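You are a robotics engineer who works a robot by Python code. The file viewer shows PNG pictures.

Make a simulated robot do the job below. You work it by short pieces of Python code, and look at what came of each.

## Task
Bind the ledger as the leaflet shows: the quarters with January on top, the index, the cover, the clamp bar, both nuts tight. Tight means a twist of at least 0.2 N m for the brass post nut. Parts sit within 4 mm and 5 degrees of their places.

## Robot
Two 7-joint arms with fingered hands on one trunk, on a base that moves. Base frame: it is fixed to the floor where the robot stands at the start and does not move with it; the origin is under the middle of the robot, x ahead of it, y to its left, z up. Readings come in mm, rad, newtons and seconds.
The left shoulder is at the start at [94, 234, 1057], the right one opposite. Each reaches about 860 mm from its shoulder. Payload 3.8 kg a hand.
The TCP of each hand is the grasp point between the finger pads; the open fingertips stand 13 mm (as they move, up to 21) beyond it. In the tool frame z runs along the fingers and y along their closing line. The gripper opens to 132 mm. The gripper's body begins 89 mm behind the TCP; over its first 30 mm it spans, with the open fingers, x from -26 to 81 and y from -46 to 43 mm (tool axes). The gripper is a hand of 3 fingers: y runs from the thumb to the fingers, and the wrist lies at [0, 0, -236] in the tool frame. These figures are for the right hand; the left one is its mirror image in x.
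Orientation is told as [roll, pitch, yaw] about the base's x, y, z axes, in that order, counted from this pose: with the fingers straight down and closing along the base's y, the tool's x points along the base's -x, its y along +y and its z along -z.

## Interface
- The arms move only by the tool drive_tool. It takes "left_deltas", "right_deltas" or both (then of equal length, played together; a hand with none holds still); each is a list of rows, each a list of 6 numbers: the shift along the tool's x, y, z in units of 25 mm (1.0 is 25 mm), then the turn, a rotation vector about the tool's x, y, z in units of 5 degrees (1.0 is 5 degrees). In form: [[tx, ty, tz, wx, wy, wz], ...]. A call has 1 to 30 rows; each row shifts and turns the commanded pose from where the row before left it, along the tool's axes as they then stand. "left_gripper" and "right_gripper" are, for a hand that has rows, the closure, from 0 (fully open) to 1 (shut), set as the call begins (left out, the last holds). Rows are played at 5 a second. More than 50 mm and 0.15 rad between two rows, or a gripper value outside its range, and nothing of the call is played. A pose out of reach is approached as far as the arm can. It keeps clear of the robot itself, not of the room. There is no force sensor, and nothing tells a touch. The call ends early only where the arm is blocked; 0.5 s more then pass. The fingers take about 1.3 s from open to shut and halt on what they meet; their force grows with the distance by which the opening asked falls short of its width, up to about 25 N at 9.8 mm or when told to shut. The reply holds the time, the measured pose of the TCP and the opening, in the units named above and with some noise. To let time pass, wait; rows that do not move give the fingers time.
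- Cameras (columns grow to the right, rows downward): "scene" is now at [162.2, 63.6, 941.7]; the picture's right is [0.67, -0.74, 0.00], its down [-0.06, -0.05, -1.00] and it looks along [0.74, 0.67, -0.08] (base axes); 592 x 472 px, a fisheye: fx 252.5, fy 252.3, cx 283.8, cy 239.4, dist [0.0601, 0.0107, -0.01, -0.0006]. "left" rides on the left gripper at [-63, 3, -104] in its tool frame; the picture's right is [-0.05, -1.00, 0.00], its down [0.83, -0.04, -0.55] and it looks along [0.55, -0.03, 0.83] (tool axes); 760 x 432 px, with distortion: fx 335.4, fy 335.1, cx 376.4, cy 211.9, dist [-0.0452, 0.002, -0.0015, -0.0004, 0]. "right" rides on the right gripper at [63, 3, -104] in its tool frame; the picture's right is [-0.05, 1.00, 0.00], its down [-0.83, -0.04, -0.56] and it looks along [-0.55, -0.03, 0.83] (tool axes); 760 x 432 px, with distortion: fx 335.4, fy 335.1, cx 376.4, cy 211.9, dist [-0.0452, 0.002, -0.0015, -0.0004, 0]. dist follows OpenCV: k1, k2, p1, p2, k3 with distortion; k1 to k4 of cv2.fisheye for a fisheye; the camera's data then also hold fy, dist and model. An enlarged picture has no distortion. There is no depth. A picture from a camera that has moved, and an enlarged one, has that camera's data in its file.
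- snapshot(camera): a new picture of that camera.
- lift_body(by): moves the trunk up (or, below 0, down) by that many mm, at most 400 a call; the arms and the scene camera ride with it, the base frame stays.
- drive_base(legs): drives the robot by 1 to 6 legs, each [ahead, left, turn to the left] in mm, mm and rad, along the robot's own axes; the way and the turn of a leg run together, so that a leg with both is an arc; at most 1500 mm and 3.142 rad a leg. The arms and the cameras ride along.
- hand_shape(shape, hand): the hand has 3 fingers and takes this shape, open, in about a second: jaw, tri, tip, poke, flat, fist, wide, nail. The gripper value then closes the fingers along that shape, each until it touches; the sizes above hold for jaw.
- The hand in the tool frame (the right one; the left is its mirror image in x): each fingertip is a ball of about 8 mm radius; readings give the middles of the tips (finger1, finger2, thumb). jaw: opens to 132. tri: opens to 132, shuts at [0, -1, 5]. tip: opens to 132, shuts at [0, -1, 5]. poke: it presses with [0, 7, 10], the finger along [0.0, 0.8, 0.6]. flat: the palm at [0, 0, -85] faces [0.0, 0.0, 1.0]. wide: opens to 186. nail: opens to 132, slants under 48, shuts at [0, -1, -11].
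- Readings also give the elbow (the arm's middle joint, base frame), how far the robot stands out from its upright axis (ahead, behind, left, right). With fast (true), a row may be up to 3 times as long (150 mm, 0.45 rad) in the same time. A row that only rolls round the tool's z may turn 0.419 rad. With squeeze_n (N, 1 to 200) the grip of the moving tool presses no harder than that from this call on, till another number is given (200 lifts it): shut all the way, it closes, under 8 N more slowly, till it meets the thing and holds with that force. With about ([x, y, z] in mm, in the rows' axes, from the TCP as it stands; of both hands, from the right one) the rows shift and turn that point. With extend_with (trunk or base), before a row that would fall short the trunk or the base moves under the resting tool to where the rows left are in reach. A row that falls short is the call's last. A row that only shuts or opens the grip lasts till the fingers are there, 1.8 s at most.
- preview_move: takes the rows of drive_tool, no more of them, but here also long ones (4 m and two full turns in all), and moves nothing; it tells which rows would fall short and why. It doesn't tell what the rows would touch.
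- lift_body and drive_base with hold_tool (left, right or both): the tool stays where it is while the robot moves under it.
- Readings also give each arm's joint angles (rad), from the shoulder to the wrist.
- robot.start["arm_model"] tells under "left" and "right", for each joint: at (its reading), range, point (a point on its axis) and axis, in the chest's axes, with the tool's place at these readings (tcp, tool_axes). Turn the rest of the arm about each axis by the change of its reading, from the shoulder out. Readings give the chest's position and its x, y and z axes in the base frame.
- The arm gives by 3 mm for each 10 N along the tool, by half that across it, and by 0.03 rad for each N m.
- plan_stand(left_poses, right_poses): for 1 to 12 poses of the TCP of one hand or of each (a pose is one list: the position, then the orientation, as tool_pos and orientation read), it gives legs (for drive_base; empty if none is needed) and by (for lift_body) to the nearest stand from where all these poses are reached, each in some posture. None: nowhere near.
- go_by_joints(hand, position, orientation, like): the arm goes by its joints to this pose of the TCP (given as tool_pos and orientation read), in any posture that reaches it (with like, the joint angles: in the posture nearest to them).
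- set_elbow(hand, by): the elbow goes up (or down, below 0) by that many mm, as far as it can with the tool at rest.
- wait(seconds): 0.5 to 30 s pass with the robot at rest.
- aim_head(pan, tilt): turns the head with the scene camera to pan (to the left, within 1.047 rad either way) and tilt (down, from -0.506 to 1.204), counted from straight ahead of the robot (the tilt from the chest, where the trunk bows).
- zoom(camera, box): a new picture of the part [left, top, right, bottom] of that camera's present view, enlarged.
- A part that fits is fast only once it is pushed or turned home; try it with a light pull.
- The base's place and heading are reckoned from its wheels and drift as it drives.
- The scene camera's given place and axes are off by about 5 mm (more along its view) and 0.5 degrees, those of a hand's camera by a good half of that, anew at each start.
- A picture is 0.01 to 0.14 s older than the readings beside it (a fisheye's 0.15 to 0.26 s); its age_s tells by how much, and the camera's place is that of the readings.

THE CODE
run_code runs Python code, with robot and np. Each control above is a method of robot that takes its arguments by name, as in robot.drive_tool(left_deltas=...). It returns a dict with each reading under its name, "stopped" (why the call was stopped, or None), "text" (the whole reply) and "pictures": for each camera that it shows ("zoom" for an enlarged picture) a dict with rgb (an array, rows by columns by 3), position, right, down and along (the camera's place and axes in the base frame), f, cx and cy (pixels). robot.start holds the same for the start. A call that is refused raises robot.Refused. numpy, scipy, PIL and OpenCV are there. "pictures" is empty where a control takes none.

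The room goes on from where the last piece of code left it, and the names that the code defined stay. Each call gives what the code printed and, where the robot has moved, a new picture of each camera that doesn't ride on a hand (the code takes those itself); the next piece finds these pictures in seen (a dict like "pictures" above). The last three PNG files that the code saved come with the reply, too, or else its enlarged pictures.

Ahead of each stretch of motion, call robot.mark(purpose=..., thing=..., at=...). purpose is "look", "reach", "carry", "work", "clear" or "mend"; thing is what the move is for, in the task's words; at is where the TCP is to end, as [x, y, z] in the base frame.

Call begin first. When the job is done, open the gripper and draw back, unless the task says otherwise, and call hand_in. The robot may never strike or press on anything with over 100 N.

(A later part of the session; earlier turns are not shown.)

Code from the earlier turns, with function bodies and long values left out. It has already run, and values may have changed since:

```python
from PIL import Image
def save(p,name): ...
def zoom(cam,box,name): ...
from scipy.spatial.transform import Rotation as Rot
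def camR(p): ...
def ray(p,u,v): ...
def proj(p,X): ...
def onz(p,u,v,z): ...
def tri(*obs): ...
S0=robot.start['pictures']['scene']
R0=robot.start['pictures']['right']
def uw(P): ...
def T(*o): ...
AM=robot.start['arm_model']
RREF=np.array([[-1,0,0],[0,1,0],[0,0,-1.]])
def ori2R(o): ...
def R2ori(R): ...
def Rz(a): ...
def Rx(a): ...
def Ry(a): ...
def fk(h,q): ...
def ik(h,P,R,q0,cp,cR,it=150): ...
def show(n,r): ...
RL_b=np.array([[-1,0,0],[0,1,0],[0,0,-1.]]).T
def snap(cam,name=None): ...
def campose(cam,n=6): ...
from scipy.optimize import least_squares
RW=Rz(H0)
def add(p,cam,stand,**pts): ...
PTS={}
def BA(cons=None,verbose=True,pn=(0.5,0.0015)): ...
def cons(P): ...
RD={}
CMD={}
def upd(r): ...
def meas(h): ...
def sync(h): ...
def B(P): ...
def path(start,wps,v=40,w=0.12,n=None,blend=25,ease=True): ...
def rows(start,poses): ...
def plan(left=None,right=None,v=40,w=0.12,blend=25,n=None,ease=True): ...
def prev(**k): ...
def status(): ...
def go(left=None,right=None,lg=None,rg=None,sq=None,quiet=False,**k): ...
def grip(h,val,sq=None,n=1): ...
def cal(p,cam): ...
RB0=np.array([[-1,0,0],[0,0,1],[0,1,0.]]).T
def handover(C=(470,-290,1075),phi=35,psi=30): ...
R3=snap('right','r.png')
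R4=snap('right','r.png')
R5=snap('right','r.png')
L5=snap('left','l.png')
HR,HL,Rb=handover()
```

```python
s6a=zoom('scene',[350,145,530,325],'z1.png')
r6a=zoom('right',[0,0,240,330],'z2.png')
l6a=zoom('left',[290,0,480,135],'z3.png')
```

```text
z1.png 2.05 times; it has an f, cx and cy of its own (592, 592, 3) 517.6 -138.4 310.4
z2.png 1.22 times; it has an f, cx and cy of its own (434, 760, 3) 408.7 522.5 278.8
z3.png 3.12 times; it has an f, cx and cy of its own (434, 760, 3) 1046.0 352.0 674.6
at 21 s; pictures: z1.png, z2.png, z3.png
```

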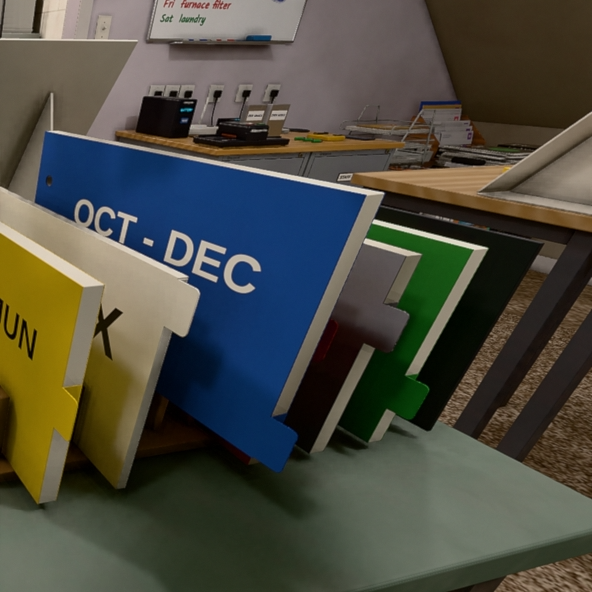

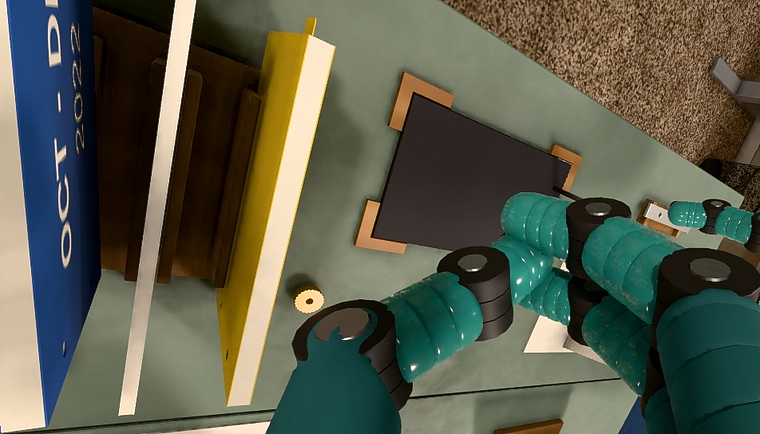

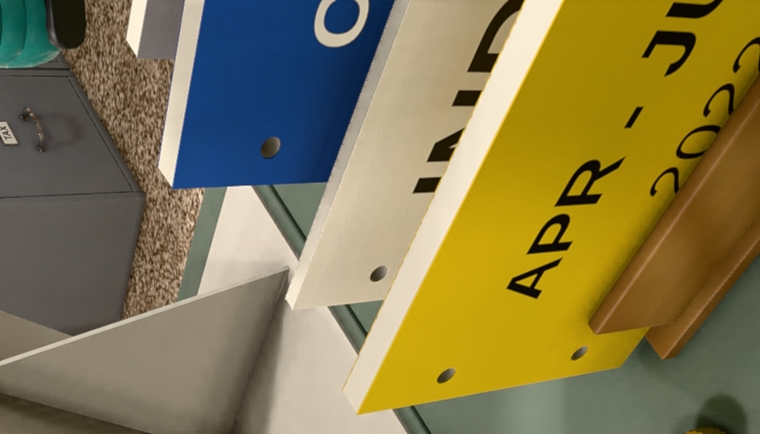

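```python
BA(cons,verbose=['tip1','tip2','bTNf','bTFf','bTNb','rTNf','rTNb','gTNf','gTNb','nutR'])
def fitpose(obs,R0,p0,verbose=True):
    """obs: (calibrated picture, model point, (u,v))"""
    def f(x):
        R=Rot.from_rotvec(x[3:]).as_matrix()@R0; r=[]
        for c,m,uv in obs: r+=list(proj(c,R@np.array(m,float)+x[:3])[0]-uv)
        return np.array(r)
    s=least_squares(f,np.r_[p0,0,0,0],x_scale=[1,1,1,.01,.01,.01]); R=Rot.from_rotvec(s.x[3:]).as_matrix()@R0
    if verbose: print('res',s.fun.round(1))
    return s.x[:3],R
HX,HY,HT=107.2,69.6,5.6
a,b,c=cal(s6a,'scene'),cal(r6a,'right'),cal(l6a,'left')
pb,Rbb=fitpose([(a,(HX,HY,HT),(367,196)),(a,(HX,HY,-HT),(383,193)),(a,(-HX,HY,HT),(46,133)),(a,(-HX+14,35,HT),(49,181)),(b,(-HX,HY,HT),(47,427)),(b,(-HX+14,35,HT),(65,349)),(c,(-HX,HY,HT),(172,188)),(c,(-HX,HY,-HT),(159,168)),(c,(-HX+14,35,HT),(270,147))],RB0,[500,-490,930])
print(pb,Rbb,np.degrees(Rot.from_matrix(Rbb@RB0.T).as_rotvec()))
for sx in(1,-1):
    for sy in (1,-1): print(sx,sy,pb+Rbb@[sx*HX,sy*HY,0])
print(proj(a,[PTS[n] for n in('yTNf','yTNb','gTNf','gTNb','eTNf','eTNb','kTN')]))
print(proj(c,[PTS[n] for n in('yTFf','yTFb','iTFf','rTFf','rTFb')]))
```

```text
scene [ 2.73  -0.005  0.607] [-0.22   0.303  0.025] sd [0.874 1.283 0.952] [0.101 0.148 0.098]
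left [0.349 1.022 2.104] [0.131 0.081 0.152] sd [1.248 1.429 1.31 ] [0.157 0.156 0.145]
right [-1.126 -0.1    0.538] [-0.422 -0.005 -0.168] sd [1.044 1.208 1.188] [0.12  0.116 0.134]
base [ 1.037 -2.068 -4.239] rms 0.4801814447491882
 outlier bTFf ('right', np.float64(287.9), np.float64(-122.1), np.float64(1192.4)) [-4.362 -1.489]
bTFf [ 615.3 -471.2  968.8] [1.2 1.2 1.3]
bTNb [ 401.9 -482.8  969. ] [0.9 1.1 1.3]
bTNf [ 402.1 -471.9  968.7] [0.9 1.  1.3]
gTNb [ 401.5 -631.2  969. ] [1.4 1.8 1.5]
gTNf [ 401.6 -620.3  969. ] [1.3 1.6 1.3]
nutR [ 609.6 -314.3  838. ] [1.2 1.1 1.5]
rTNb [ 401.8 -531.9  968.9] [1.  1.2 1.3]
rTNf [ 401.7 -521.6  968.7] [1.  1.2 1.3]
tip1 [435.5 -69.6 898.7] [0.8 0.8 1.3]
tip2 [505.6 -69.7 898.6] [0.8 0.8 1.3]
res [-1.1 -0.6  1.2  0.7 -0.  -2.6  0.5 -1.  -0.4  0.  -0.7 -1.1  0.6  0.4 -0.2  0.1  1.3  0.7]
[ 474.155 -463.542  946.663] [[-0.996 -0.003 -0.089]
 [-0.089 -0.01   0.996]
 [-0.004  1.     0.01 ]] [ 0.567 -0.199  5.084]
1 1 [ 367.167 -473.738 1015.84 ]
1 -1 [ 367.588 -472.341  876.648]
-1 1 [ 580.722 -454.743 1016.678]
-1 -1 [ 581.144 -453.346  877.485]
[[ 83.179 287.871]
 [104.972 285.268]
 [474.228 250.05 ]
 [488.698 248.675]
 [407.558 256.912]
 [422.295 255.114]
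 [541.926 244.408]]
[[359.805 413.932]
 [344.353 390.913]
 [295.678 309.595]
 [189.57  135.88 ]
 [177.807 116.665]]
at 21 s; pictures: none, as the robot has not moved
```

```python
def crop(p,box,name,s=4):
    im=Image.fromarray(np.asarray(p['rgb']).astype(np.uint8)).crop(box); im=im.resize((im.width*s,im.height*s),Image.BICUBIC); im.save(name); return im
crop(L5,(170,0,370,110),'z1.png',5)
ims=[crop(P,(270,110,510,290),'t.png',3) for P in (R3,R4,R5)]
W_=Image.new('RGB',(720*3,540)); [W_.paste(im,(720*i,0)) for i,im in enumerate(ims)]; W_.save('z2.png')
a,b=cal(R5,'right'),cal(L5,'left')
p5,R5b=fitpose([(a,(HX,HY,HT),(391,14)),(a,(HX,HY,-HT),(342,16)),(a,(-HX,HY,HT),(403,405)),(a,(-HX,HY,-HT),(385,406)),(b,(-HX,HY,HT),(204,81)),(b,(-HX,-HY,HT),(327,61)),(b,(-HX+14,35,HT),(236,64)),(b,(-HX+14,-35,HT),(300,55))],RB0,[505,-477,1070])
print(p5,np.degrees(Rot.from_matrix(R5b@RB0.T).as_rotvec()))
print('tips in board',R5b.T@(np.array([460.4,-476.3,1131.2-4.5])-p5), 'low corner',p5+R5b@[-HX,-HY,0])
```

```text
res [ 0.5 -0.9 -0.5  0.9 -0.5 -1.4 -0.2 -1.3 -2.   1.5 -0.8  0.1 -0.7  1.3 -0.4  0.2]
[ 504.935 -477.256 1070.704] [-1.766  5.127  0.802]
tips in board [49.355 51.806 -0.048] low corner [ 605.492 -478.091  991.814]
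at 21 s; pictures: z1.png, t.png
```

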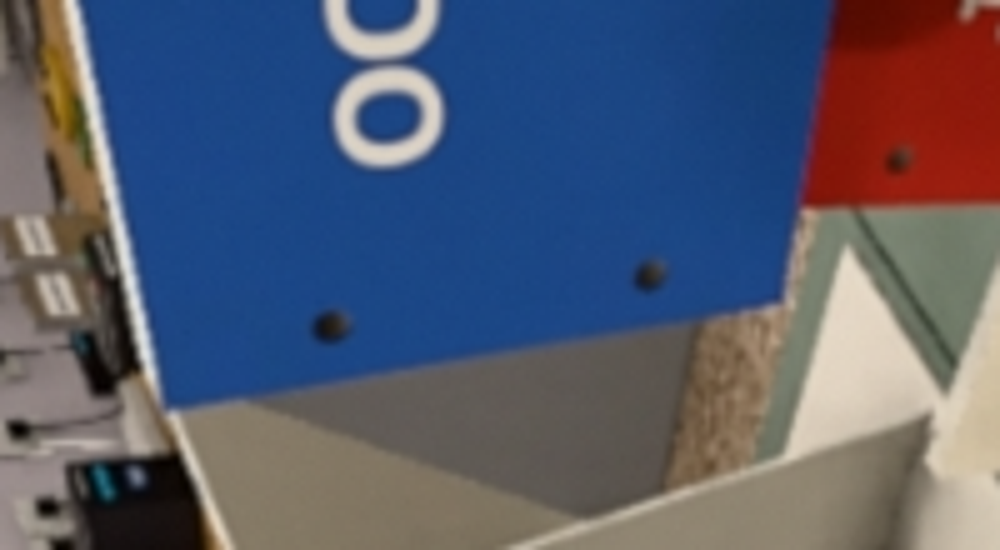

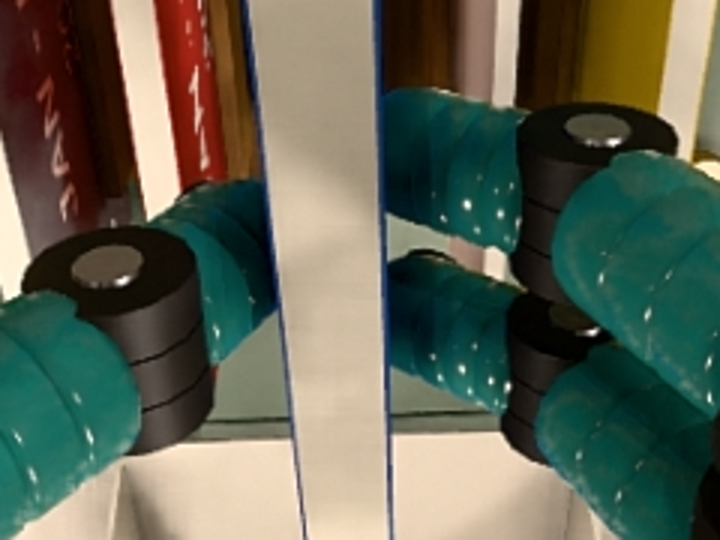

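```python
def chest():
    return RW.T@np.array(RD['chest position'],float), RW.T@np.array(RD['chest axes'],float).T
def track(h,poses,q0,k0=0.05):
    cp,cR=chest(); q=np.array(q0,float); rg=np.array(AM[h]['range']); mid=rg.mean(1); w=rg[:,1]-rg[:,0]; Q=[]
    for P,R in poses:
        Pc=cR.T@(np.array(P)-cp); Rc=cR.T@R
        for k in range(8):
            p,Rt,pts,axs=fk(h,q); e=np.r_[(Pc-p)/300,Rot.from_matrix(Rc@Rt.T).as_rotvec()]
            J=np.vstack([np.cross(axs,p-pts).T/300,axs.T]); Ji=J.T@np.linalg.inv(J@J.T+1e-4*np.eye(6)); x=2*(q-mid)/w
            q=np.clip(q+Ji@e+(np.eye(7)-Ji@J)@(-k0*x**5)*(k<5),rg[:,0],rg[:,1])
        Q.append(q.copy())
    p,Rt,pts,axs=fk(h,q); Q=np.array(Q)
    return q,np.linalg.norm(Pc-p),np.minimum(Q-rg[:,0],rg[:,1]-Q).min(),cR@pts[3]+cp,np.abs(np.diff(Q,axis=0)).max(),np.abs(Q[:,5]).min()
RPL=Rz(-np.pi/2)@RREF
qL=RD['left_joint angles']; qR=RD['right_joint angles']
XR,YR,XL=20,56,-16
RR_b=RB0.T@Rz(np.pi)@RREF
for C,phi,psi in [((480,-463,1110),0,5),((480,-463,1110),0,25),((480,-400,1110),0,25),((480,-330,1110),0,0),((480,-330,1110),0,25),((480,-330,1060),0,25),((480,-330,1060),0,-20),((500,-330,1110),0,40),((480,-330,1090),12,20)]:
    HR,HL,Rb=handover(C,phi,psi)
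    a=track('left',path(CMD['left'],[HL]),qL); b=track('left',path(HL,[([470,-190,930],RPL)]),a[0])
    c=ik('right',*HR,np.array(qR)+[0,0,0,0,0,0,3.2],*chest())
    print(C,phi,psi); print('  L',a[0],'e %.1f m %.2f step %.2f q6min %.2f'%(a[1],a[2],a[4],a[5]),a[3].round()); print('  ->',b[0],'e %.1f m %.2f step %.2f q6min %.2f'%(b[1],b[2],b[4],b[5])); show('  R',c)
print(chest(),RW.T@np.array(RD['left_elbow']))
```

```text
(480, -463, 1110) 0 5
  L [ 1.793  0.384 -1.688  1.319 -2.025 -0.453 -2.541] e 0.0 m 0.26 step 0.24 q6min 0.02 [ 351.   26. 1212.]
  -> [ 1.729  0.543 -1.456  1.478 -1.482  1.405 -1.896] e 0.0 m 0.34 step 0.25 q6min 0.04
  R [ 1.987  1.342 -1.379  1.646  1.985 -1.784  2.289] err 0.0 margin 0.22 [ 241. -654. 1328.]
(480, -463, 1110) 0 25
  L [ 1.239  0.255 -0.98   1.618 -2.83   0.369 -2.402] e 0.0 m 0.03 step 0.18 q6min 0.37 [ 317.   39. 1044.]
  -> [ 1.598  0.514 -1.265  1.476 -1.628  1.554 -1.894] e 0.0 m 0.06 step 0.14 q6min 0.43
  R [ 1.955  1.347 -1.34   1.635  1.968 -1.803  1.927] err 0.0 margin 0.20 [ 241. -657. 1323.]
(480, -400, 1110) 0 25
  L [ 1.186  0.437 -0.97   1.78  -2.754  0.351 -2.42 ] e 0.0 m 0.11 step 0.19 q6min 0.35 [ 311.  100. 1045.]
  -> [ 1.604  0.515 -1.273  1.477 -1.621  1.548 -1.893] e 0.0 m 0.13 step 0.14 q6min 0.41
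  R [ 2.008  1.219 -1.365  1.641  1.999 -1.764  2.062] err 0.0 margin 0.24 [ 267. -624. 1333.]
(480, -330, 1110) 0 0
  L [ 0.936  0.066 -0.18   1.478 -1.563  1.174 -3.002] e 0.1 m 0.00 step 0.34 q6min 0.37 [262.  21. 964.]
  -> [ 1.652  0.529 -1.344  1.477 -1.567  1.492 -1.892] e 0.0 m 0.00 step 0.19 q6min 0.68
  R [ 2.108  1.044 -1.452  1.599  2.055 -1.689  2.621] err 0.0 margin 0.32 [ 291. -572. 1354.]
(480, -330, 1110) 0 25
  L [ 1.137  0.648 -0.958  1.913 -2.646  0.28  -2.452] e 0.0 m 0.22 step 0.16 q6min 0.28 [ 294.  167. 1057.]
  -> [ 1.615  0.519 -1.29   1.477 -1.608  1.534 -1.893] e 0.0 m 0.24 step 0.14 q6min 0.34
  R [ 2.054  1.055 -1.38   1.598  2.02  -1.73   2.185] err 0.0 margin 0.28 [ 294. -578. 1343.]
(480, -330, 1060) 0 25
  L [ 1.038  0.608 -0.979  1.858 -2.693  0.205 -2.518] e 0.0 m 0.17 step 0.19 q6min 0.20 [ 278.  164. 1025.]
  -> [ 1.589  0.51  -1.25   1.476 -1.639  1.566 -1.895] e 0.0 m 0.19 step 0.15 q6min 0.26
  R [ 1.963  1.066 -1.386  1.69   1.956 -1.643  2.222] err 0.0 margin 0.36 [ 300. -588. 1320.]
(480, -330, 1060) 0 -20
  L [ 1.153 -0.084  0.106  0.876 -1.562  1.653 -3.002] e 0.1 m 0.00 step 0.30 q6min 0.51 [ 291.  -35. 1017.]
  -> [ 1.6    0.514 -1.267  1.477 -1.626  1.552 -1.894] e 0.0 m 0.00 step 0.16 q6min 1.02
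  R [ 2.078  1.037 -1.541  1.677  2.027 -1.555  2.995] err 0.0 margin 0.01 [ 296. -573. 1344.]
(500, -330, 1110) 0 40
  L [ 0.923  0.383 -0.728  1.98  -2.862  0.659 -2.541] e 6.3 m 0.00 step 0.23 q6min 0.66 [262. 109. 975.]
  -> [ 1.526  0.485 -1.156  1.475 -1.713  1.641 -1.903] e 0.0 m 0.00 step 0.14 q6min 0.72
  R [ 2.019  1.017 -1.348  1.498  1.975 -1.765  1.863] err 0.0 margin 0.24 [ 303. -570. 1334.]
(480, -330, 1090) 12 20
  L [ 1.442  0.776 -1.243  1.859 -2.265  0.209 -2.554] e 0.0 m 0.35 step 0.12 q6min 0.21 [ 319.  175. 1153.]
  -> [ 1.728  0.543 -1.455  1.478 -1.483  1.406 -1.896] e 0.0 m 0.49 step 0.12 q6min 0.26
  R [ 1.893  1.142 -1.271  1.596  2.086 -1.649  2.189] err 0.0 margin 0.36 [ 289. -612. 1308.]
(array([  -7.543, -199.686, 1178.2  ]), array([[ 0.988, -0.033,  0.149],
       [ 0.033,  0.999,  0.005],
       [-0.149,  0.   ,  0.989]])) [ 277.542  236.017 1238.7  ]
at 21 s; pictures: none, as the robot has not moved
```

```python
def handover(C,phi,psi,th=0):
    Rb=Rz(np.radians(psi))@Rx(np.radians(phi))@Ry(np.radians(th))@RB0; C=np.array(C,float)
    return (C+Rb@[XR,YR,0],Rb@RR_b),(C+Rb@[XL,0,0],Rb@RL_b),Rb
print(handover((0,0,0),0,0,10)[2][:,0])
res=[]
for A in (420,480):
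  for L in (-330,-250):
    for z in (1050,1110):
      for psi in (0,12,25):
        for th in (0,15):
            HR,HL,Rb=handover((A,L,z),0,psi,th)
            a=track('left',path(CMD['left'],[HL]),qL)
            c=ik('right',*HR,np.array(qR)+[0,0,0,0,0,0,3.2],*chest(),it=50)
            res.append((min(a[2],a[5]*0.6,c[2]) if a[1]<1 and c[1]<1 else -1,A,L,z,psi,th,a,c))
res.sort(key=lambda x:-x[0])
for x in res[:12]: print('%.2f'%x[0],x[1:6],x[6][0],x[6][3].round(),'R',x[7][0])
```

```text
[-0.985  0.     0.174]
0.17 (420, -250, 1110, 25, 0) [ 0.951  0.899 -0.86   2.224 -2.641  0.291 -2.43 ] [ 237.  248. 1055.] R [ 2.147  0.934 -1.383  1.732  2.103 -1.649  2.445]
0.17 (480, -330, 1110, 25, 0) [ 1.137  0.648 -0.958  1.913 -2.646  0.28  -2.452] [ 294.  167. 1057.] R [ 2.048  1.054 -1.369  1.598  2.015 -1.735  2.188]
0.14 (420, -250, 1110, 25, 15) [ 0.91   0.869 -0.823  2.22  -2.552  0.307 -2.289] [ 232.  244. 1041.] R [ 2.14   0.75  -1.45   1.387  2.229 -1.866  2.302]
0.13 (420, -330, 1110, 25, 15) [ 0.975  0.593 -0.867  2.123 -2.715  0.469 -2.248] [ 267.  166. 1009.] R [ 2.123  0.966 -1.485  1.531  2.216 -1.877  2.214]
0.12 (420, -250, 1050, 25, 15) [ 0.798  0.826 -0.879  2.145 -2.601  0.199 -2.392] [ 211.  241. 1009.] R [ 2.046  0.757 -1.469  1.495  2.162 -1.755  2.335]
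0.12 (480, -330, 1050, 25, 15) [ 0.992  0.582 -0.959  1.839 -2.597  0.195 -2.402] [ 270.  160. 1010.] R [ 1.974  0.855 -1.469  1.338  2.056 -1.852  2.084]
0.12 (420, -250, 1050, 25, 0) [ 0.827  0.846 -0.903  2.151 -2.703  0.193 -2.527] [ 216.  243. 1018.] R [ 2.045  0.933 -1.409  1.836  2.008 -1.548  2.496]
0.11 (480, -330, 1050, 25, 0) [ 1.02   0.6   -0.985  1.844 -2.7    0.188 -2.532] [ 275.  163. 1019.] R [ 1.935  1.065 -1.374  1.705  1.936 -1.634  2.231]
0.11 (420, -330, 1050, 25, 15) [ 0.846  0.556 -0.905  2.049 -2.752  0.353 -2.361] [238. 164. 973.] R [ 2.019  0.975 -1.492  1.635  2.142 -1.767  2.247]
0.10 (480, -250, 1050, 12, 0) [ 1.544  0.923 -1.699  1.739 -2.134 -0.53  -2.692] [ 303.  208. 1187.] R [ 2.013  0.848 -1.419  1.592  1.964 -1.594  2.563]
0.08 (420, -330, 1110, 25, 0) [ 1.024  0.628 -0.909  2.127 -2.786  0.454 -2.391] [ 275.  171. 1026.] R [ 2.094  1.156 -1.367  1.841  2.093 -1.69   2.335]
0.07 (480, -250, 1110, 25, 0) [ 1.106  0.908 -0.976  2.004 -2.493  0.123 -2.502] [ 263.  238. 1089.] R [ 2.088  0.846 -1.367  1.486  2.02  -1.717  2.288]
at 21 s; pictures: none, as the robot has not moved
```

```python
YR=50
HR,HL,Rb=handover((480,-330,1110),0,22)
PL=(HL[0]+Rb[:,2]*70,HL[1])
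prev(left=[PL,HL,(HL[0]+Rb[:,2]*30,HL[1]),([470,-190,930],RPL)],blend=0)
Rbv=Rz(np.radians(5.08))@RB0
GP=pb+Rbb@[XR,69.6-22,0]; GR=Rbv@RR_b; print(GP,R2ori(GR))
wR=[([450,-420,1115],Rz(-1.2)@RREF),(GP+[0,0,95],Rz(-2.5)@RREF),(GP+[0,0,48],GR)]
prev(right=wR+[(GP,GR),(GP+[0,0,160],GR),HR],blend=0)
prev(left=[PL],right=wR,w=0.14)
```

```text
26 rows: every row is in reach
left fingertips at the last pose, as now bent (base frame): [[555.0, 246.0, 944.0], [539.0, 263.0, 944.0], [399.0, 114.0, 947.0]]
[ 454.09  -465.792  994.182] [ 0.     0.    -3.053]
Traceback (most recent call last):
  File "code27", line 8, in <module>
    prev(right=wR+[(GP,GR),(GP+[0,0,160],GR),HR],blend=0)
    ~~~~^^^^^^^^^^^^^^^^^^^^^^^^^^^^^^^^^^^^^^^^^^^^^^^^^
  File "code14", line 44, in prev
    pl=plan(**k); r=robot.preview_move(**{h+'_deltas':rows(CMD[h],x) for h,x in pl.items()}); print(len(list(pl.values())[0]),'rows:',r['text'])
                    ~~~~~~~~~~~~~~~~~~^^^^^^^^^^^^^^^^^^^^^^^^^^^^^^^^^^^^^^^^^^^^^^^^^^^^^^
Refused: the rows must be a list of 1 to 30 entries
at 21 s; pictures: scene
```

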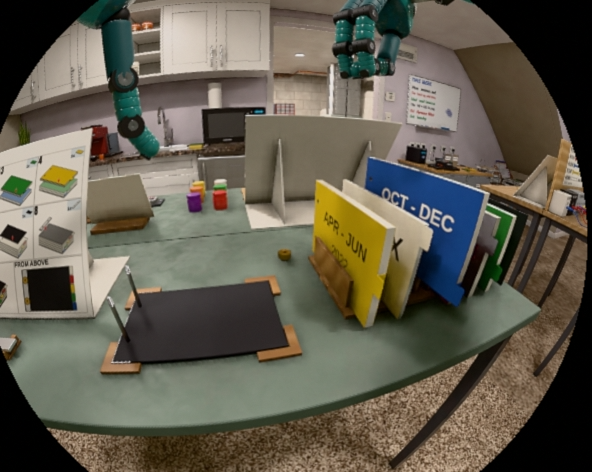

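```python
wR=[([450,-420,1110],Rz(-0.8)@RREF),(GP+[0,0,85],Rz(-2.1)@RREF),(GP+[0,0,50],GR)]
prev(right=wR+[(GP,GR),(GP+[0,0,160],GR),HR],blend=0,n=30)
prev(left=[PL],right=wR,w=0.138)
pl=plan(left=[PL],right=wR,w=0.138); rr=np.array(rows(CMD['right'],pl['right'])); print(np.linalg.norm(rr[:,3:],axis=1).max()*np.radians(5))
```

```text
30 rows: every row is in reach
right fingertips at the last pose, as now bent (base frame): [[573.0, 82.0, 1157.0], [564.0, 60.0, 1158.0], [567.0, 72.0, 1160.0]]
29 rows: every row is in reach
left fingertips at the last pose, as now bent (base frame): [[503.0, 128.0, 1213.0], [513.0, 150.0, 1213.0], [505.0, 140.0, 1009.0]]
right fingertips at the last pose, as now bent (base frame): [[659.0, -18.0, 1041.0], [644.0, -37.0, 1042.0], [649.0, -26.0, 1044.0]]
0.13520881422382972
at 21 s; pictures: scene
```

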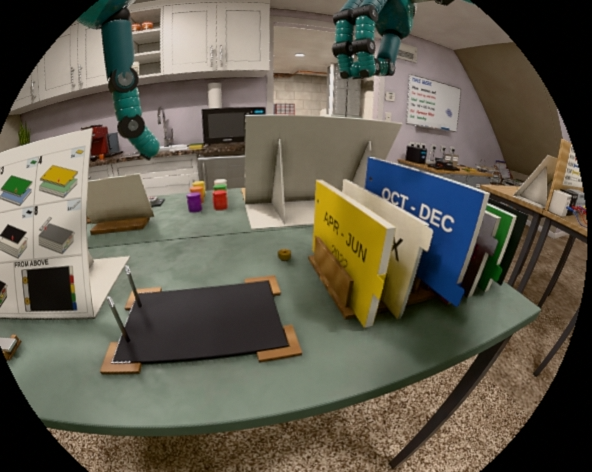

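```python
robot.mark(purpose='mend',thing='the OCT-DEC quarter',at=B(GP))
r=go(left=[PL],right=wR,w=0.138,rg=0.8)
print(RW.T@np.array(RD['left_elbow']),RD['right_fingertips'])
R7=snap('right','r.png'); L7=snap('left','l.png')
```

```text
t 27.1
left [ 469.1 -261.2 1111.5] err [ 0.5 -2.1  1.5] [-0.06 -0.03  0.38] open 185.6 q [1.075, 0.876, -0.96, 2.049, -2.424, 0.152, -2.597]
right [ 455.5 -466.5 1045.3] err [ 1.4 -0.7  1.1] [-0.13  0.22  0.05] open 26.2 q [1.803, 1.37, -1.485, 1.838, 1.864, -1.508, 2.342]
[ 260.743  232.09  1080.6  ] [[11.6, 21.1, 4.9], [-12.2, 21.0, 5.5], [0.2, -21.8, 3.9]]
at 27 s; pictures: scene, r.png, l.png
```

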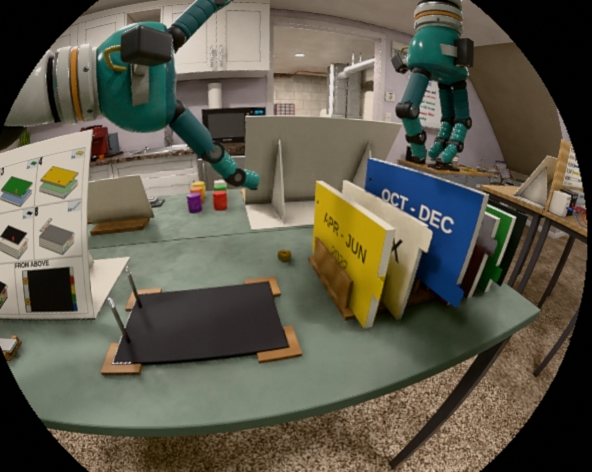

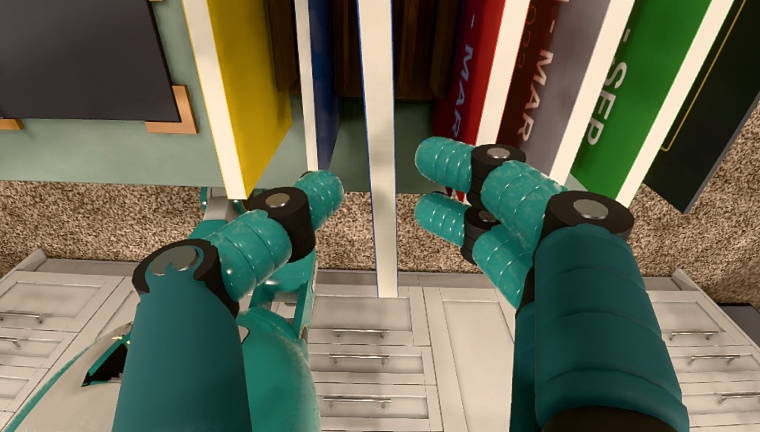

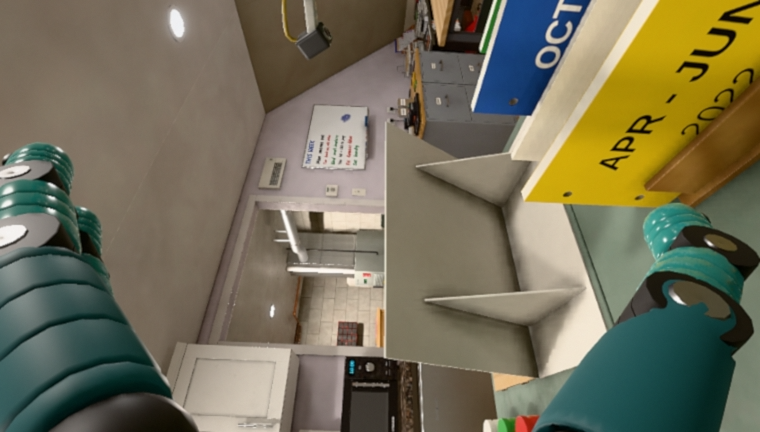

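```python
def toolcam(side):
    s=1 if side=='right' else -1
    r_=np.array([-0.0523,s*0.9986,0]); al=np.array([-s*0.5540,-0.029,0.832]); al/=np.linalg.norm(al); r_-=al*(al@r_); r_/=np.linalg.norm(r_)
    return dict(position=np.array([s*63.,3,-104]),right=r_,down=np.cross(al,r_),along=al,f=335.4,fy=335.1,cx=376.4,cy=211.9,dist=R0['dist'],model='radial')
def intool(P,h,pose):
    c=cal(P,h); p,R=pose; q=dict(c); q['position']=R.T@(c['position']-p)
    for k in('right','down','along'): q[k]=R.T@c[k]
    return q
TR=intool(R7,'right',meas('right')); TL=intool(L7,'left',meas('left'))
print({k:TR[k] for k in('position','right','down','along')}); print({k:TL[k] for k in('position','right','down','along')})
def onx(c,u,v,x):
    o,d=ray(c,u,v); return (o+d*(x-o[0])/d[0]).round(1)
print('jaw132 finger',onx(TR,657,222,21.3),onx(TR,622,158,20.6),onx(TR,587,153,12),'thumb',onx(TR,135,272,12),onx(TR,153,208,10.5),onx(TR,184,199,0))
print('jaw26 finger',onx(TR,591,210,21.3),onx(TR,497,153,20.6),onx(TR,439,159,12),'thumb',onx(TR,173,258,12),onx(TR,279,200,10.5),onx(TR,324,192,0))
print('wide finger',onx(TL,8,235,-21.3),onx(TL,10,173,-20.6),onx(TL,42,170,-12),'thumb',onx(TL,700,298,-12),onx(TL,719,242,-10.5),onx(TL,676,230,0))
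crop(S0,(280,50,410,180),'z1.png',6)
zoom('scene',[150,70,280,200],'z2.png')
```

```text
{'position': array([  62.419,    2.426, -102.842]), 'right': array([-0.051,  0.999,  0.003]), 'down': array([-0.826, -0.041, -0.563]), 'along': array([-0.562, -0.031,  0.827])}
{'position': array([ -60.194,    1.778, -104.072]), 'right': array([-0.049, -0.999, -0.001]), 'down': array([ 0.832, -0.04 , -0.553]), 'along': array([ 0.553, -0.028,  0.833])}
jaw132 finger [ 21.3  56.5 -50.2] [ 20.6  67.8 -20. ] [12.  71.9  1.9] thumb [ 12.  -55.4 -49.2] [ 10.5 -68.7 -19.5] [  0.  -73.8   2.8]
jaw26 finger [ 21.3  45.6 -45. ] [ 20.6  35.  -13.6] [12.  21.   1.9] thumb [ 12.  -48.5 -44.7] [ 10.5 -29.7 -18. ] [  0.  -20.4   3.4]
wide finger [-21.3  67.3 -58.2] [-20.6  89.9 -33.9] [-12.  100.9 -16.1] thumb [-12.  -67.8 -59.1] [-10.5 -93.1 -37.4] [   0.  -102.2  -17.3]
z2.png 3.42 times; it has an f, cx and cy of its own (592, 592, 3) 863.7 589.3 727.4
at 27 s; pictures: z1.png, z2.png
```

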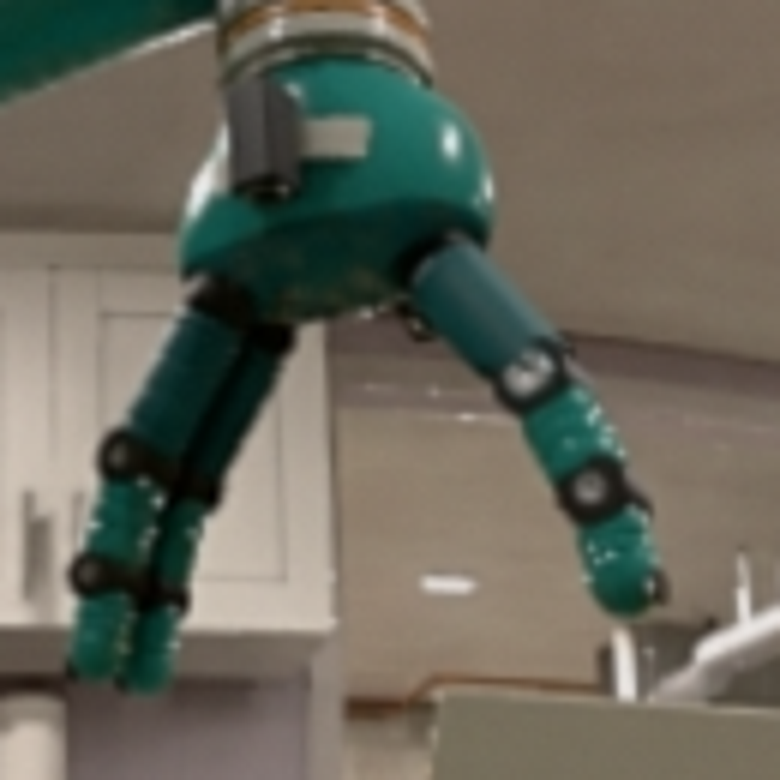

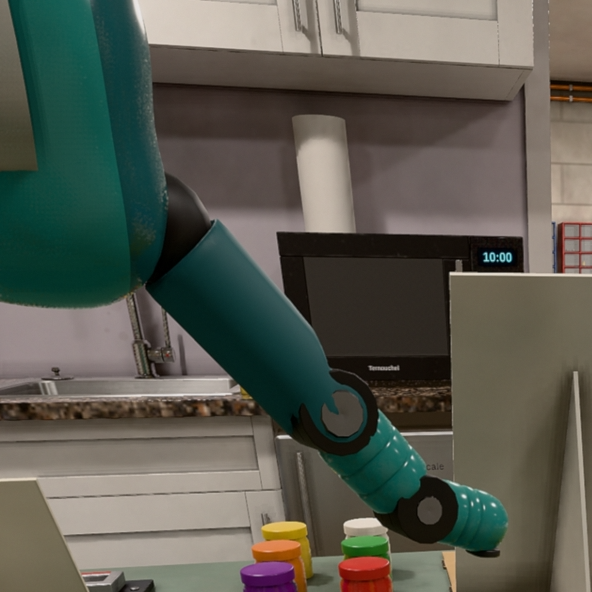

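```python
qL=RD['left_joint angles']; qR=RD['right_joint angles']
XR,YR,XL=36,53,0
for th,pre in ((15,0),(20,0),(20,8),(25,10)):
    print('theta',th,'pre',pre,'offset',XR*np.cos(np.radians(th))-(YR-4.5)*np.sin(np.radians(th)))
    zt=984+143*np.sin(np.radians(th))+123*np.cos(np.radians(th))
    Rt=Ry(np.radians(th-pre))@Rz(np.pi)@RREF
    for L in (-377,-477,-626,-675):
        for A in (473,440):
            show('  %d %d %d'%(A,L,zt),ik('right',[A,L,zt],Rt,qR,*chest(),it=80))
    for C,psi in (((480,-330,1100),22),((480,-300,1070),22),((460,-300,1090),25)):
        HR,HL,Rb=handover(C,0,psi,th)
        show('  HR',ik('right',HR[0],Rb@Rz(np.radians(-pre))@RR_b if False else HR[1]@Ry(np.radians(pre)),qR,*chest(),it=80)); a=track('left',path(CMD['left'],[HL]),qL); print('  HL',a[0],a[2],a[3].round())
```

```text
theta 15 pre 0 offset 22.220606058934205
  473 -377 1139 [ 1.992  0.996 -1.49   1.333  2.145 -1.857  2.4  ] err 0.0 margin 0.15 [ 307. -568. 1326.]
  440 -377 1139 [ 2.022  1.077 -1.51   1.506  2.194 -1.807  2.483] err 0.0 margin 0.20 [ 292. -588. 1335.]
  473 -477 1139 [ 1.943  1.185 -1.491  1.34   2.077 -1.918  2.213] err 0.0 margin 0.09 [ 277. -621. 1318.]
  440 -477 1139 [ 1.961  1.277 -1.496  1.513  2.119 -1.887  2.294] err 0.0 margin 0.12 [ 256. -642. 1323.]
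  473 -626 1139 [ 1.868  1.346 -1.49   1.129  1.913 -2.007  1.814] err 1.2 margin 0.00 [ 244. -663. 1305.]
  440 -626 1139 [ 1.85   1.46  -1.449  1.319  1.945 -2.007  1.9  ] err 0.1 margin 0.00 [ 215. -686. 1304.]
  473 -675 1139 [ 1.869  1.354 -1.534  0.985  1.86  -2.007  1.639] err 3.7 margin 0.00 [ 242. -665. 1304.]
  440 -675 1139 [ 1.856  1.482 -1.5    1.193  1.891 -2.007  1.732] err 2.8 margin 0.00 [ 209. -690. 1304.]
  HR [ 2.063  0.888 -1.484  1.325  2.138 -1.913  2.129] err 0.0 margin 0.09 [ 316. -531. 1342.]
  HL [ 1.083  0.617 -0.934  1.903 -2.423  0.258 -2.459] 0.42748135694458256 [ 286.  163. 1042.]
  HR [ 2.021  0.822 -1.474  1.337  2.118 -1.855  2.185] err 0.0 margin 0.15 [ 328. -514. 1327.]
  HL [ 1.039  0.707 -0.987  1.913 -2.4    0.146 -2.489] 0.4243834588092956 [ 270.  191. 1042.]
  HR [ 2.072  0.857 -1.481  1.406  2.163 -1.866  2.18 ] err 0.0 margin 0.14 [ 318. -521. 1343.]
  HL [ 0.927  0.636 -0.834  2.042 -2.506  0.356 -2.465] 0.3563223542628342 [ 254.  181. 1008.]
theta 20 pre 0 offset 17.24095739699777
  473 -377 1148 [ 1.994  0.942 -1.501  1.213  2.192 -1.946  2.358] err 0.0 margin 0.06 [ 316. -552. 1324.]
  440 -377 1148 [ 2.026  1.031 -1.528  1.402  2.251 -1.885  2.445] err 0.0 margin 0.12 [ 299. -575. 1334.]
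  473 -477 1148 [ 1.958  1.124 -1.522  1.22   2.118 -2.003  2.169] err 0.0 margin 0.00 [ 288. -605. 1320.]
  440 -477 1148 [ 1.981  1.223 -1.536  1.408  2.17  -1.962  2.257] err 0.0 margin 0.05 [ 267. -628. 1326.]
  473 -626 1148 [ 1.987  1.263 -1.724  0.989  2.013 -2.007  1.724] err 8.4 margin 0.00 [ 259. -639. 1322.]
  440 -626 1148 [ 1.992  1.391 -1.683  1.204  2.027 -2.007  1.83 ] err 6.6 margin 0.00 [ 228. -667. 1323.]
  473 -675 1148 [ 1.971  1.255 -1.767  0.819  1.954 -2.007  1.537] err 13.0 margin 0.00 [ 262. -639. 1317.]
  440 -675 1148 [ 1.994  1.402 -1.742  1.068  1.971 -2.007  1.655] err 9.9 margin 0.00 [ 226. -670. 1322.]
  HR [ 2.059  0.81  -1.505  1.187  2.158 -2.     2.078] err 0.0 margin 0.01 [ 325. -508. 1337.]
  HL [ 1.072  0.608 -0.918  1.903 -2.389  0.268 -2.417] 0.43213065419189567 [ 284.  161. 1039.]
  HR [ 2.015  0.745 -1.489  1.196  2.14  -1.945  2.131] err 0.0 margin 0.06 [ 336. -491. 1321.]
  HL [ 1.031  0.702 -0.977  1.913 -2.36   0.152 -2.448] 0.42903838170579567 [ 269.  190. 1040.]
  HR [ 2.069  0.783 -1.504  1.276  2.19  -1.949  2.132] err 0.0 margin 0.06 [ 327. -499. 1339.]
  HL [ 0.914  0.623 -0.817  2.041 -2.475  0.368 -2.422] 0.3873550495351603 [ 252.  179. 1004.]
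theta 20 pre 8 offset 17.24095739699777
  473 -377 1148 [ 2.013  1.022 -1.481  1.377  2.126 -1.833  2.42 ] err 0.0 margin 0.17 [ 301. -573. 1332.]
  440 -377 1148 [ 2.043  1.1   -1.499  1.544  2.173 -1.789  2.502] err 0.0 margin 0.22 [ 286. -593. 1340.]
  473 -477 1148 [ 1.959  1.213 -1.474  1.384  2.059 -1.896  2.232] err 0.0 margin 0.11 [ 270. -627. 1323.]
  440 -477 1148 [ 1.976  1.303 -1.476  1.549  2.1   -1.87   2.311] err 0.0 margin 0.14 [ 249. -647. 1327.]
  473 -626 1148 [ 1.859  1.379 -1.432  1.178  1.891 -2.     1.839] err 0.0 margin 0.01 [ 236. -670. 1305.]
  440 -626 1148 [ 1.853  1.49  -1.415  1.358  1.932 -1.99   1.916] err 0.0 margin 0.02 [ 207. -691. 1306.]
  473 -675 1148 [ 1.852  1.392 -1.458  1.039  1.832 -2.007  1.669] err 1.7 margin 0.00 [ 233. -673. 1304.]
  440 -675 1148 [ 1.834  1.513 -1.425  1.235  1.869 -2.007  1.754] err 1.1 margin 0.00 [ 201. -696. 1303.]
  HR [ 2.061  0.906 -1.463  1.352  2.11  -1.88   2.139] err 0.0 margin 0.13 [ 313. -536. 1342.]
  HL [ 1.072  0.608 -0.918  1.903 -2.389  0.268 -2.417] 0.43213065419189567 [ 284.  161. 1039.]
  HR [ 2.02   0.84  -1.456  1.367  2.089 -1.821  2.195] err 0.0 margin 0.19 [ 326. -520. 1328.]
  HL [ 1.031  0.702 -0.977  1.913 -2.36   0.152 -2.448] 0.42903838170579567 [ 269.  190. 1040.]
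  HR [ 2.07   0.874 -1.462  1.432  2.134 -1.834  2.189] err 0.0 margin 0.17 [ 316. -526. 1344.]
  HL [ 0.914  0.623 -0.817  2.041 -2.475  0.368 -2.422] 0.3873550495351603 [ 252.  179. 1004.]
theta 25 pre 10 offset 12.130094638895475
  473 -377 1155 [ 2.02   0.99  -1.49   1.301  2.159 -1.888  2.392] err 0.0 margin 0.12 [ 306. -564. 1333.]
  440 -377 1155 [ 2.051  1.072 -1.511  1.476  2.211 -1.838  2.476] err 0.0 margin 0.17 [ 290. -585. 1342.]
  473 -477 1155 [ 1.975  1.177 -1.496  1.308  2.088 -1.949  2.205] err 0.0 margin 0.06 [ 276. -617. 1325.]
  440 -477 1155 [ 1.995  1.27  -1.502  1.483  2.134 -1.918  2.288] err 0.0 margin 0.09 [ 255. -639. 1330.]
  473 -626 1155 [ 1.943  1.334 -1.57   1.093  1.943 -2.007  1.79 ] err 3.7 margin 0.00 [ 244. -656. 1317.]
  440 -626 1155 [ 1.937  1.451 -1.534  1.286  1.971 -2.007  1.881] err 2.9 margin 0.00 [ 215. -680. 1317.]
  473 -675 1155 [ 1.94   1.338 -1.616  0.943  1.889 -2.007  1.613] err 6.7 margin 0.00 [ 244. -658. 1316.]
  440 -675 1155 [ 1.944  1.469 -1.588  1.158  1.915 -2.007  1.711] err 5.9 margin 0.00 [ 210. -684. 1316.]
  HR [ 2.059  0.853 -1.476  1.257  2.121 -1.934  2.103] err 0.0 margin 0.07 [ 320. -520. 1340.]
  HL [ 1.06   0.599 -0.904  1.902 -2.359  0.279 -2.37 ] 0.43161125399759825 [ 283.  160. 1035.]
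  HR [ 2.017  0.788 -1.464  1.27   2.101 -1.877  2.158] err 0.0 margin 0.13 [ 331. -504. 1325.]
  HL [ 1.024  0.697 -0.967  1.913 -2.324  0.159 -2.402] 0.4292873593111701 [ 269.  190. 1038.]
  HR [ 2.069  0.823 -1.474  1.342  2.149 -1.886  2.155] err 0.0 margin 0.12 [ 322. -511. 1341.]
  HL [ 0.901  0.611 -0.801  2.041 -2.447  0.38  -2.375] 0.41503844944058477 [ 250.  177. 1000.]
at 27 s; pictures: none, as the robot has not moved
```

```python
XR,YR,XL=30,47.6,-6
GP=pb+Rbb@[XR,YR,0]; GR=Rbv@RR_b
robot.mark(purpose='mend',thing='the OCT-DEC quarter',at=B(GP))
go(right=[(GP+[-0.8,0.3,-0.8],GR)],v=20)
grip('right',1.0)
R8=snap('right','t.png')
def tipped(R,th): return R@Ry(np.radians(th))
print(tipped(GR,15)[:,2], (Rbv@RR_b@Ry(np.radians(15))@RR_b.T)[:,0])
```

```text
t 28.5
left [ 468.9 -260.8 1111.2] err [ 0.2 -1.7  1.2] [-0.04 -0.08  0.38] open 185.6 q [1.082, 0.88, -0.948, 2.063, -2.424, 0.166, -2.595]
right [ 442.7 -466.9  995. ] err [-0.6 -0.5  1.7] [-0.19  0.21  0.11] open 26.2 q [1.763, 1.391, -1.555, 1.93, 1.799, -1.391, 2.386]
right opening 8.0 [[12.5, 9.7, 4.9], [-11.9, 9.4, 5.0], [0.4, -12.4, 3.8]] None
[ 0.258  0.023 -0.966] [-0.962 -0.086 -0.259]
at 30 s; pictures: scene, t.png
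```

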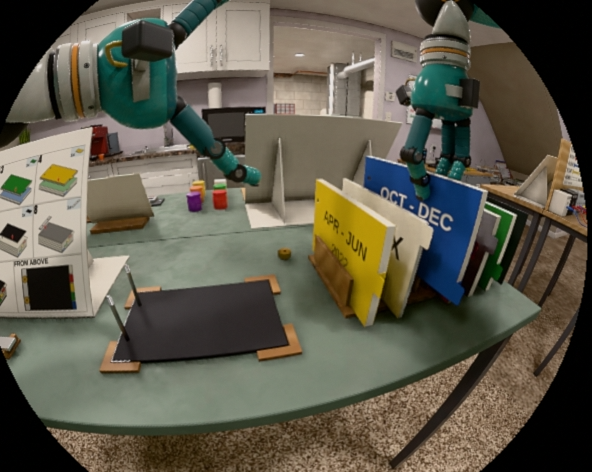

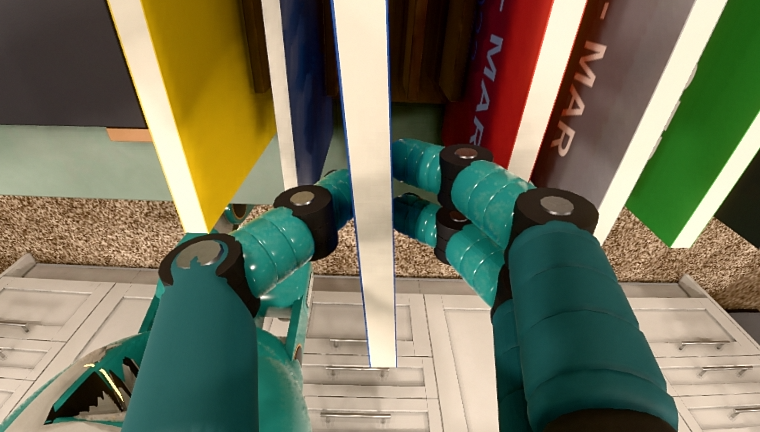

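```python
robot.mark(purpose='carry',thing='the OCT-DEC quarter',at=B(GP+[0,0,146]))
GT=tipped(GR,-15)
go(right=[(GP+[0,0,45],GT)],v=12,w=0.06)
R9=snap('right','t.png'); print(RD['right_fingertips']); L9=snap('left','l.png')
```

```text
t 31.5
left [ 469.6 -260.7 1111.3] err [ 1.  -1.6  1.3] [-0.06 -0.03  0.38] open 185.6 q [1.082, 0.88, -0.948, 2.061, -2.424, 0.164, -2.595]
right [ 443.2 -466.7 1039.6] err [-0.9  0.   0.5] [-0.06  0.01 -0.05] open 8.6 q [1.82, 1.257, -1.536, 1.641, 2.021, -1.689, 2.255]
[[11.7, 10.1, 5.0], [-11.9, 9.4, 5.0], [-0.1, -12.0, 3.0]]
at 32 s; pictures: scene, t.png, l.png
```

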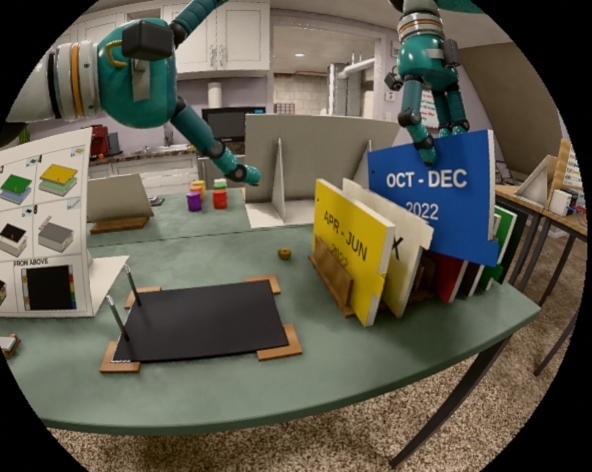

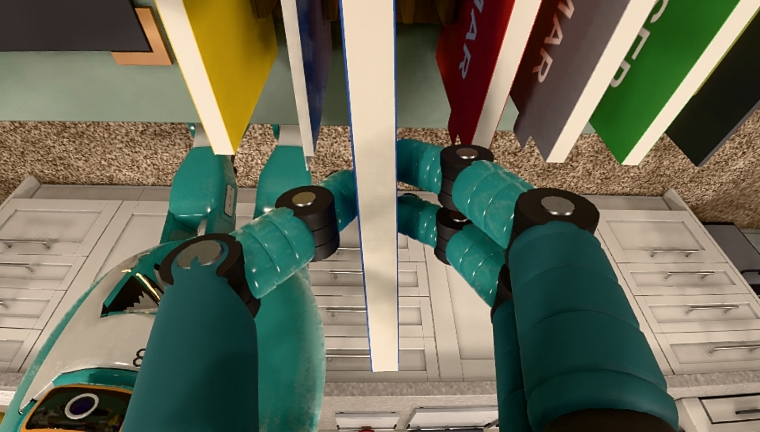

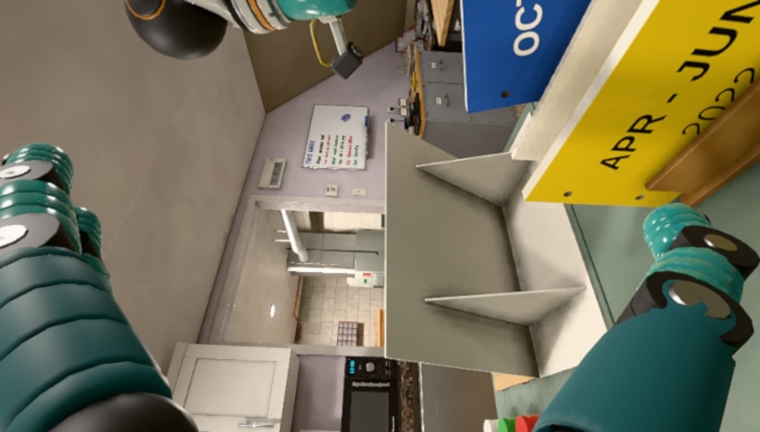

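```python
HR,HL,Rb=handover((480,-330,1097),0,22,15)
print(HR[0],HL[0])
wR=[(np.array([GP[0],GP[1],1150]),GT),HR]
prev(right=wR,v=22,w=0.05,blend=20)
robot.mark(purpose='carry',thing='the OCT-DEC quarter',at=B(HR[0]))
go(right=wR,v=22,w=0.05,blend=20)
R10=snap('right','t.png'); print(RD['right_fingertips']); L10=snap('left','l.png'); S10=snap('scene')
```

```text
[ 464.555 -336.24  1150.743] [ 485.374 -327.829 1095.447]
14 rows: every row is in reach
right fingertips at the last pose, as now bent (base frame): [[583.0, 80.0, 1144.0], [573.0, 59.0, 1150.0], [558.0, 79.0, 1149.0]]
t 34.8
left [ 469.7 -260.8 1110.6] err [ 1.1 -1.7  0.6] [-0.06 -0.03  0.38] open 185.6 q [1.079, 0.876, -0.958, 2.051, -2.424, 0.154, -2.597]
right [ 464.3 -336.8 1150.2] err [-0.3 -0.5 -0.5] [-0.23  0.29 -0.28] open 8.6 q [2.086, 0.88, -1.55, 1.323, 2.164, -1.874, 2.115]
[[11.7, 10.1, 5.0], [-11.9, 9.4, 5.0], [-0.1, -12.0, 3.0]]
at 35 s; pictures: scene, t.png, l.png
```

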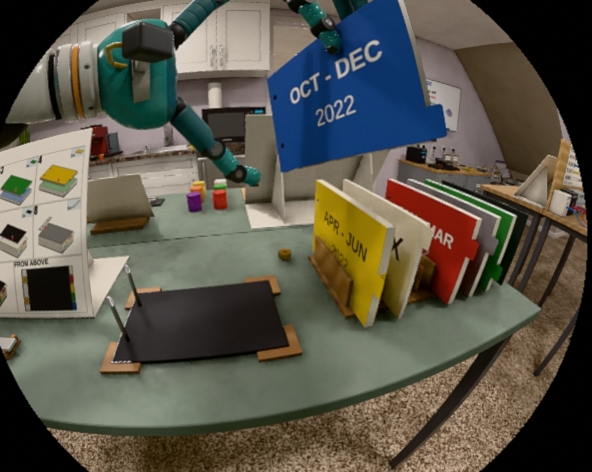

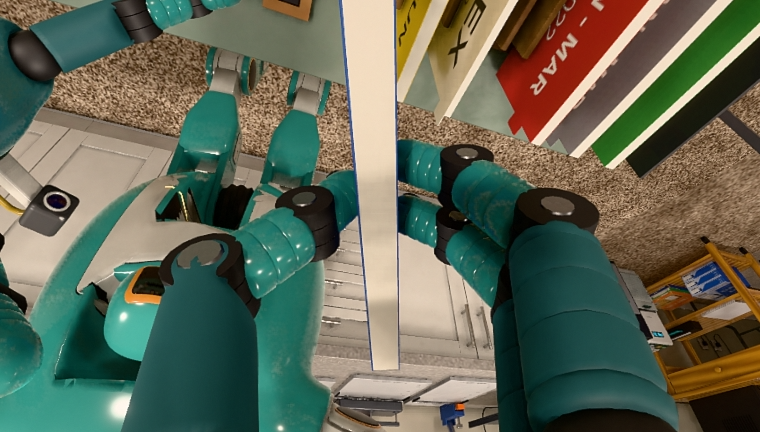

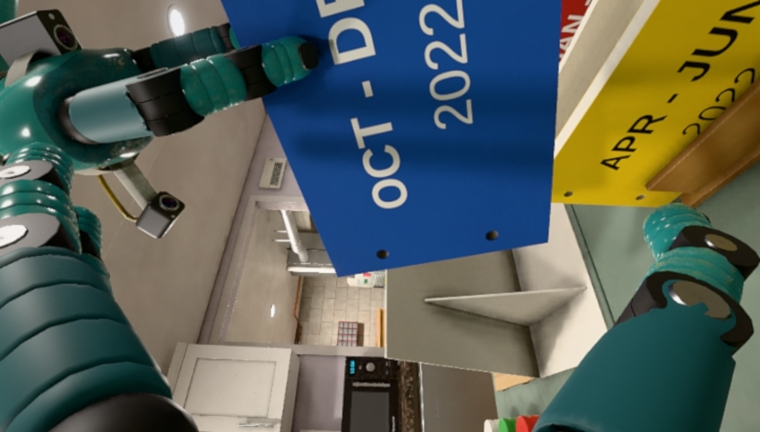

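```python
l10=zoom('left',[320,200,570,300],'z1.png')
s10a=zoom('scene',[255,65,365,180],'z2.png')
s10b=zoom('scene',[350,0,470,150],'z3.png')
```

```text
z1.png 2.99 times; it has an f, cx and cy of its own (434, 760, 3) 1002.8 169.3 100.0
z2.png 4.02 times; it has an f, cx and cy of its own (592, 592, 3) 1014.7 168.4 834.9
z3.png 1.26 times; it has an f, cx and cy of its own (592, 592, 3) 316.9 -87.9 679.6
at 35 s; pictures: z1.png, z2.png, z3.png
```

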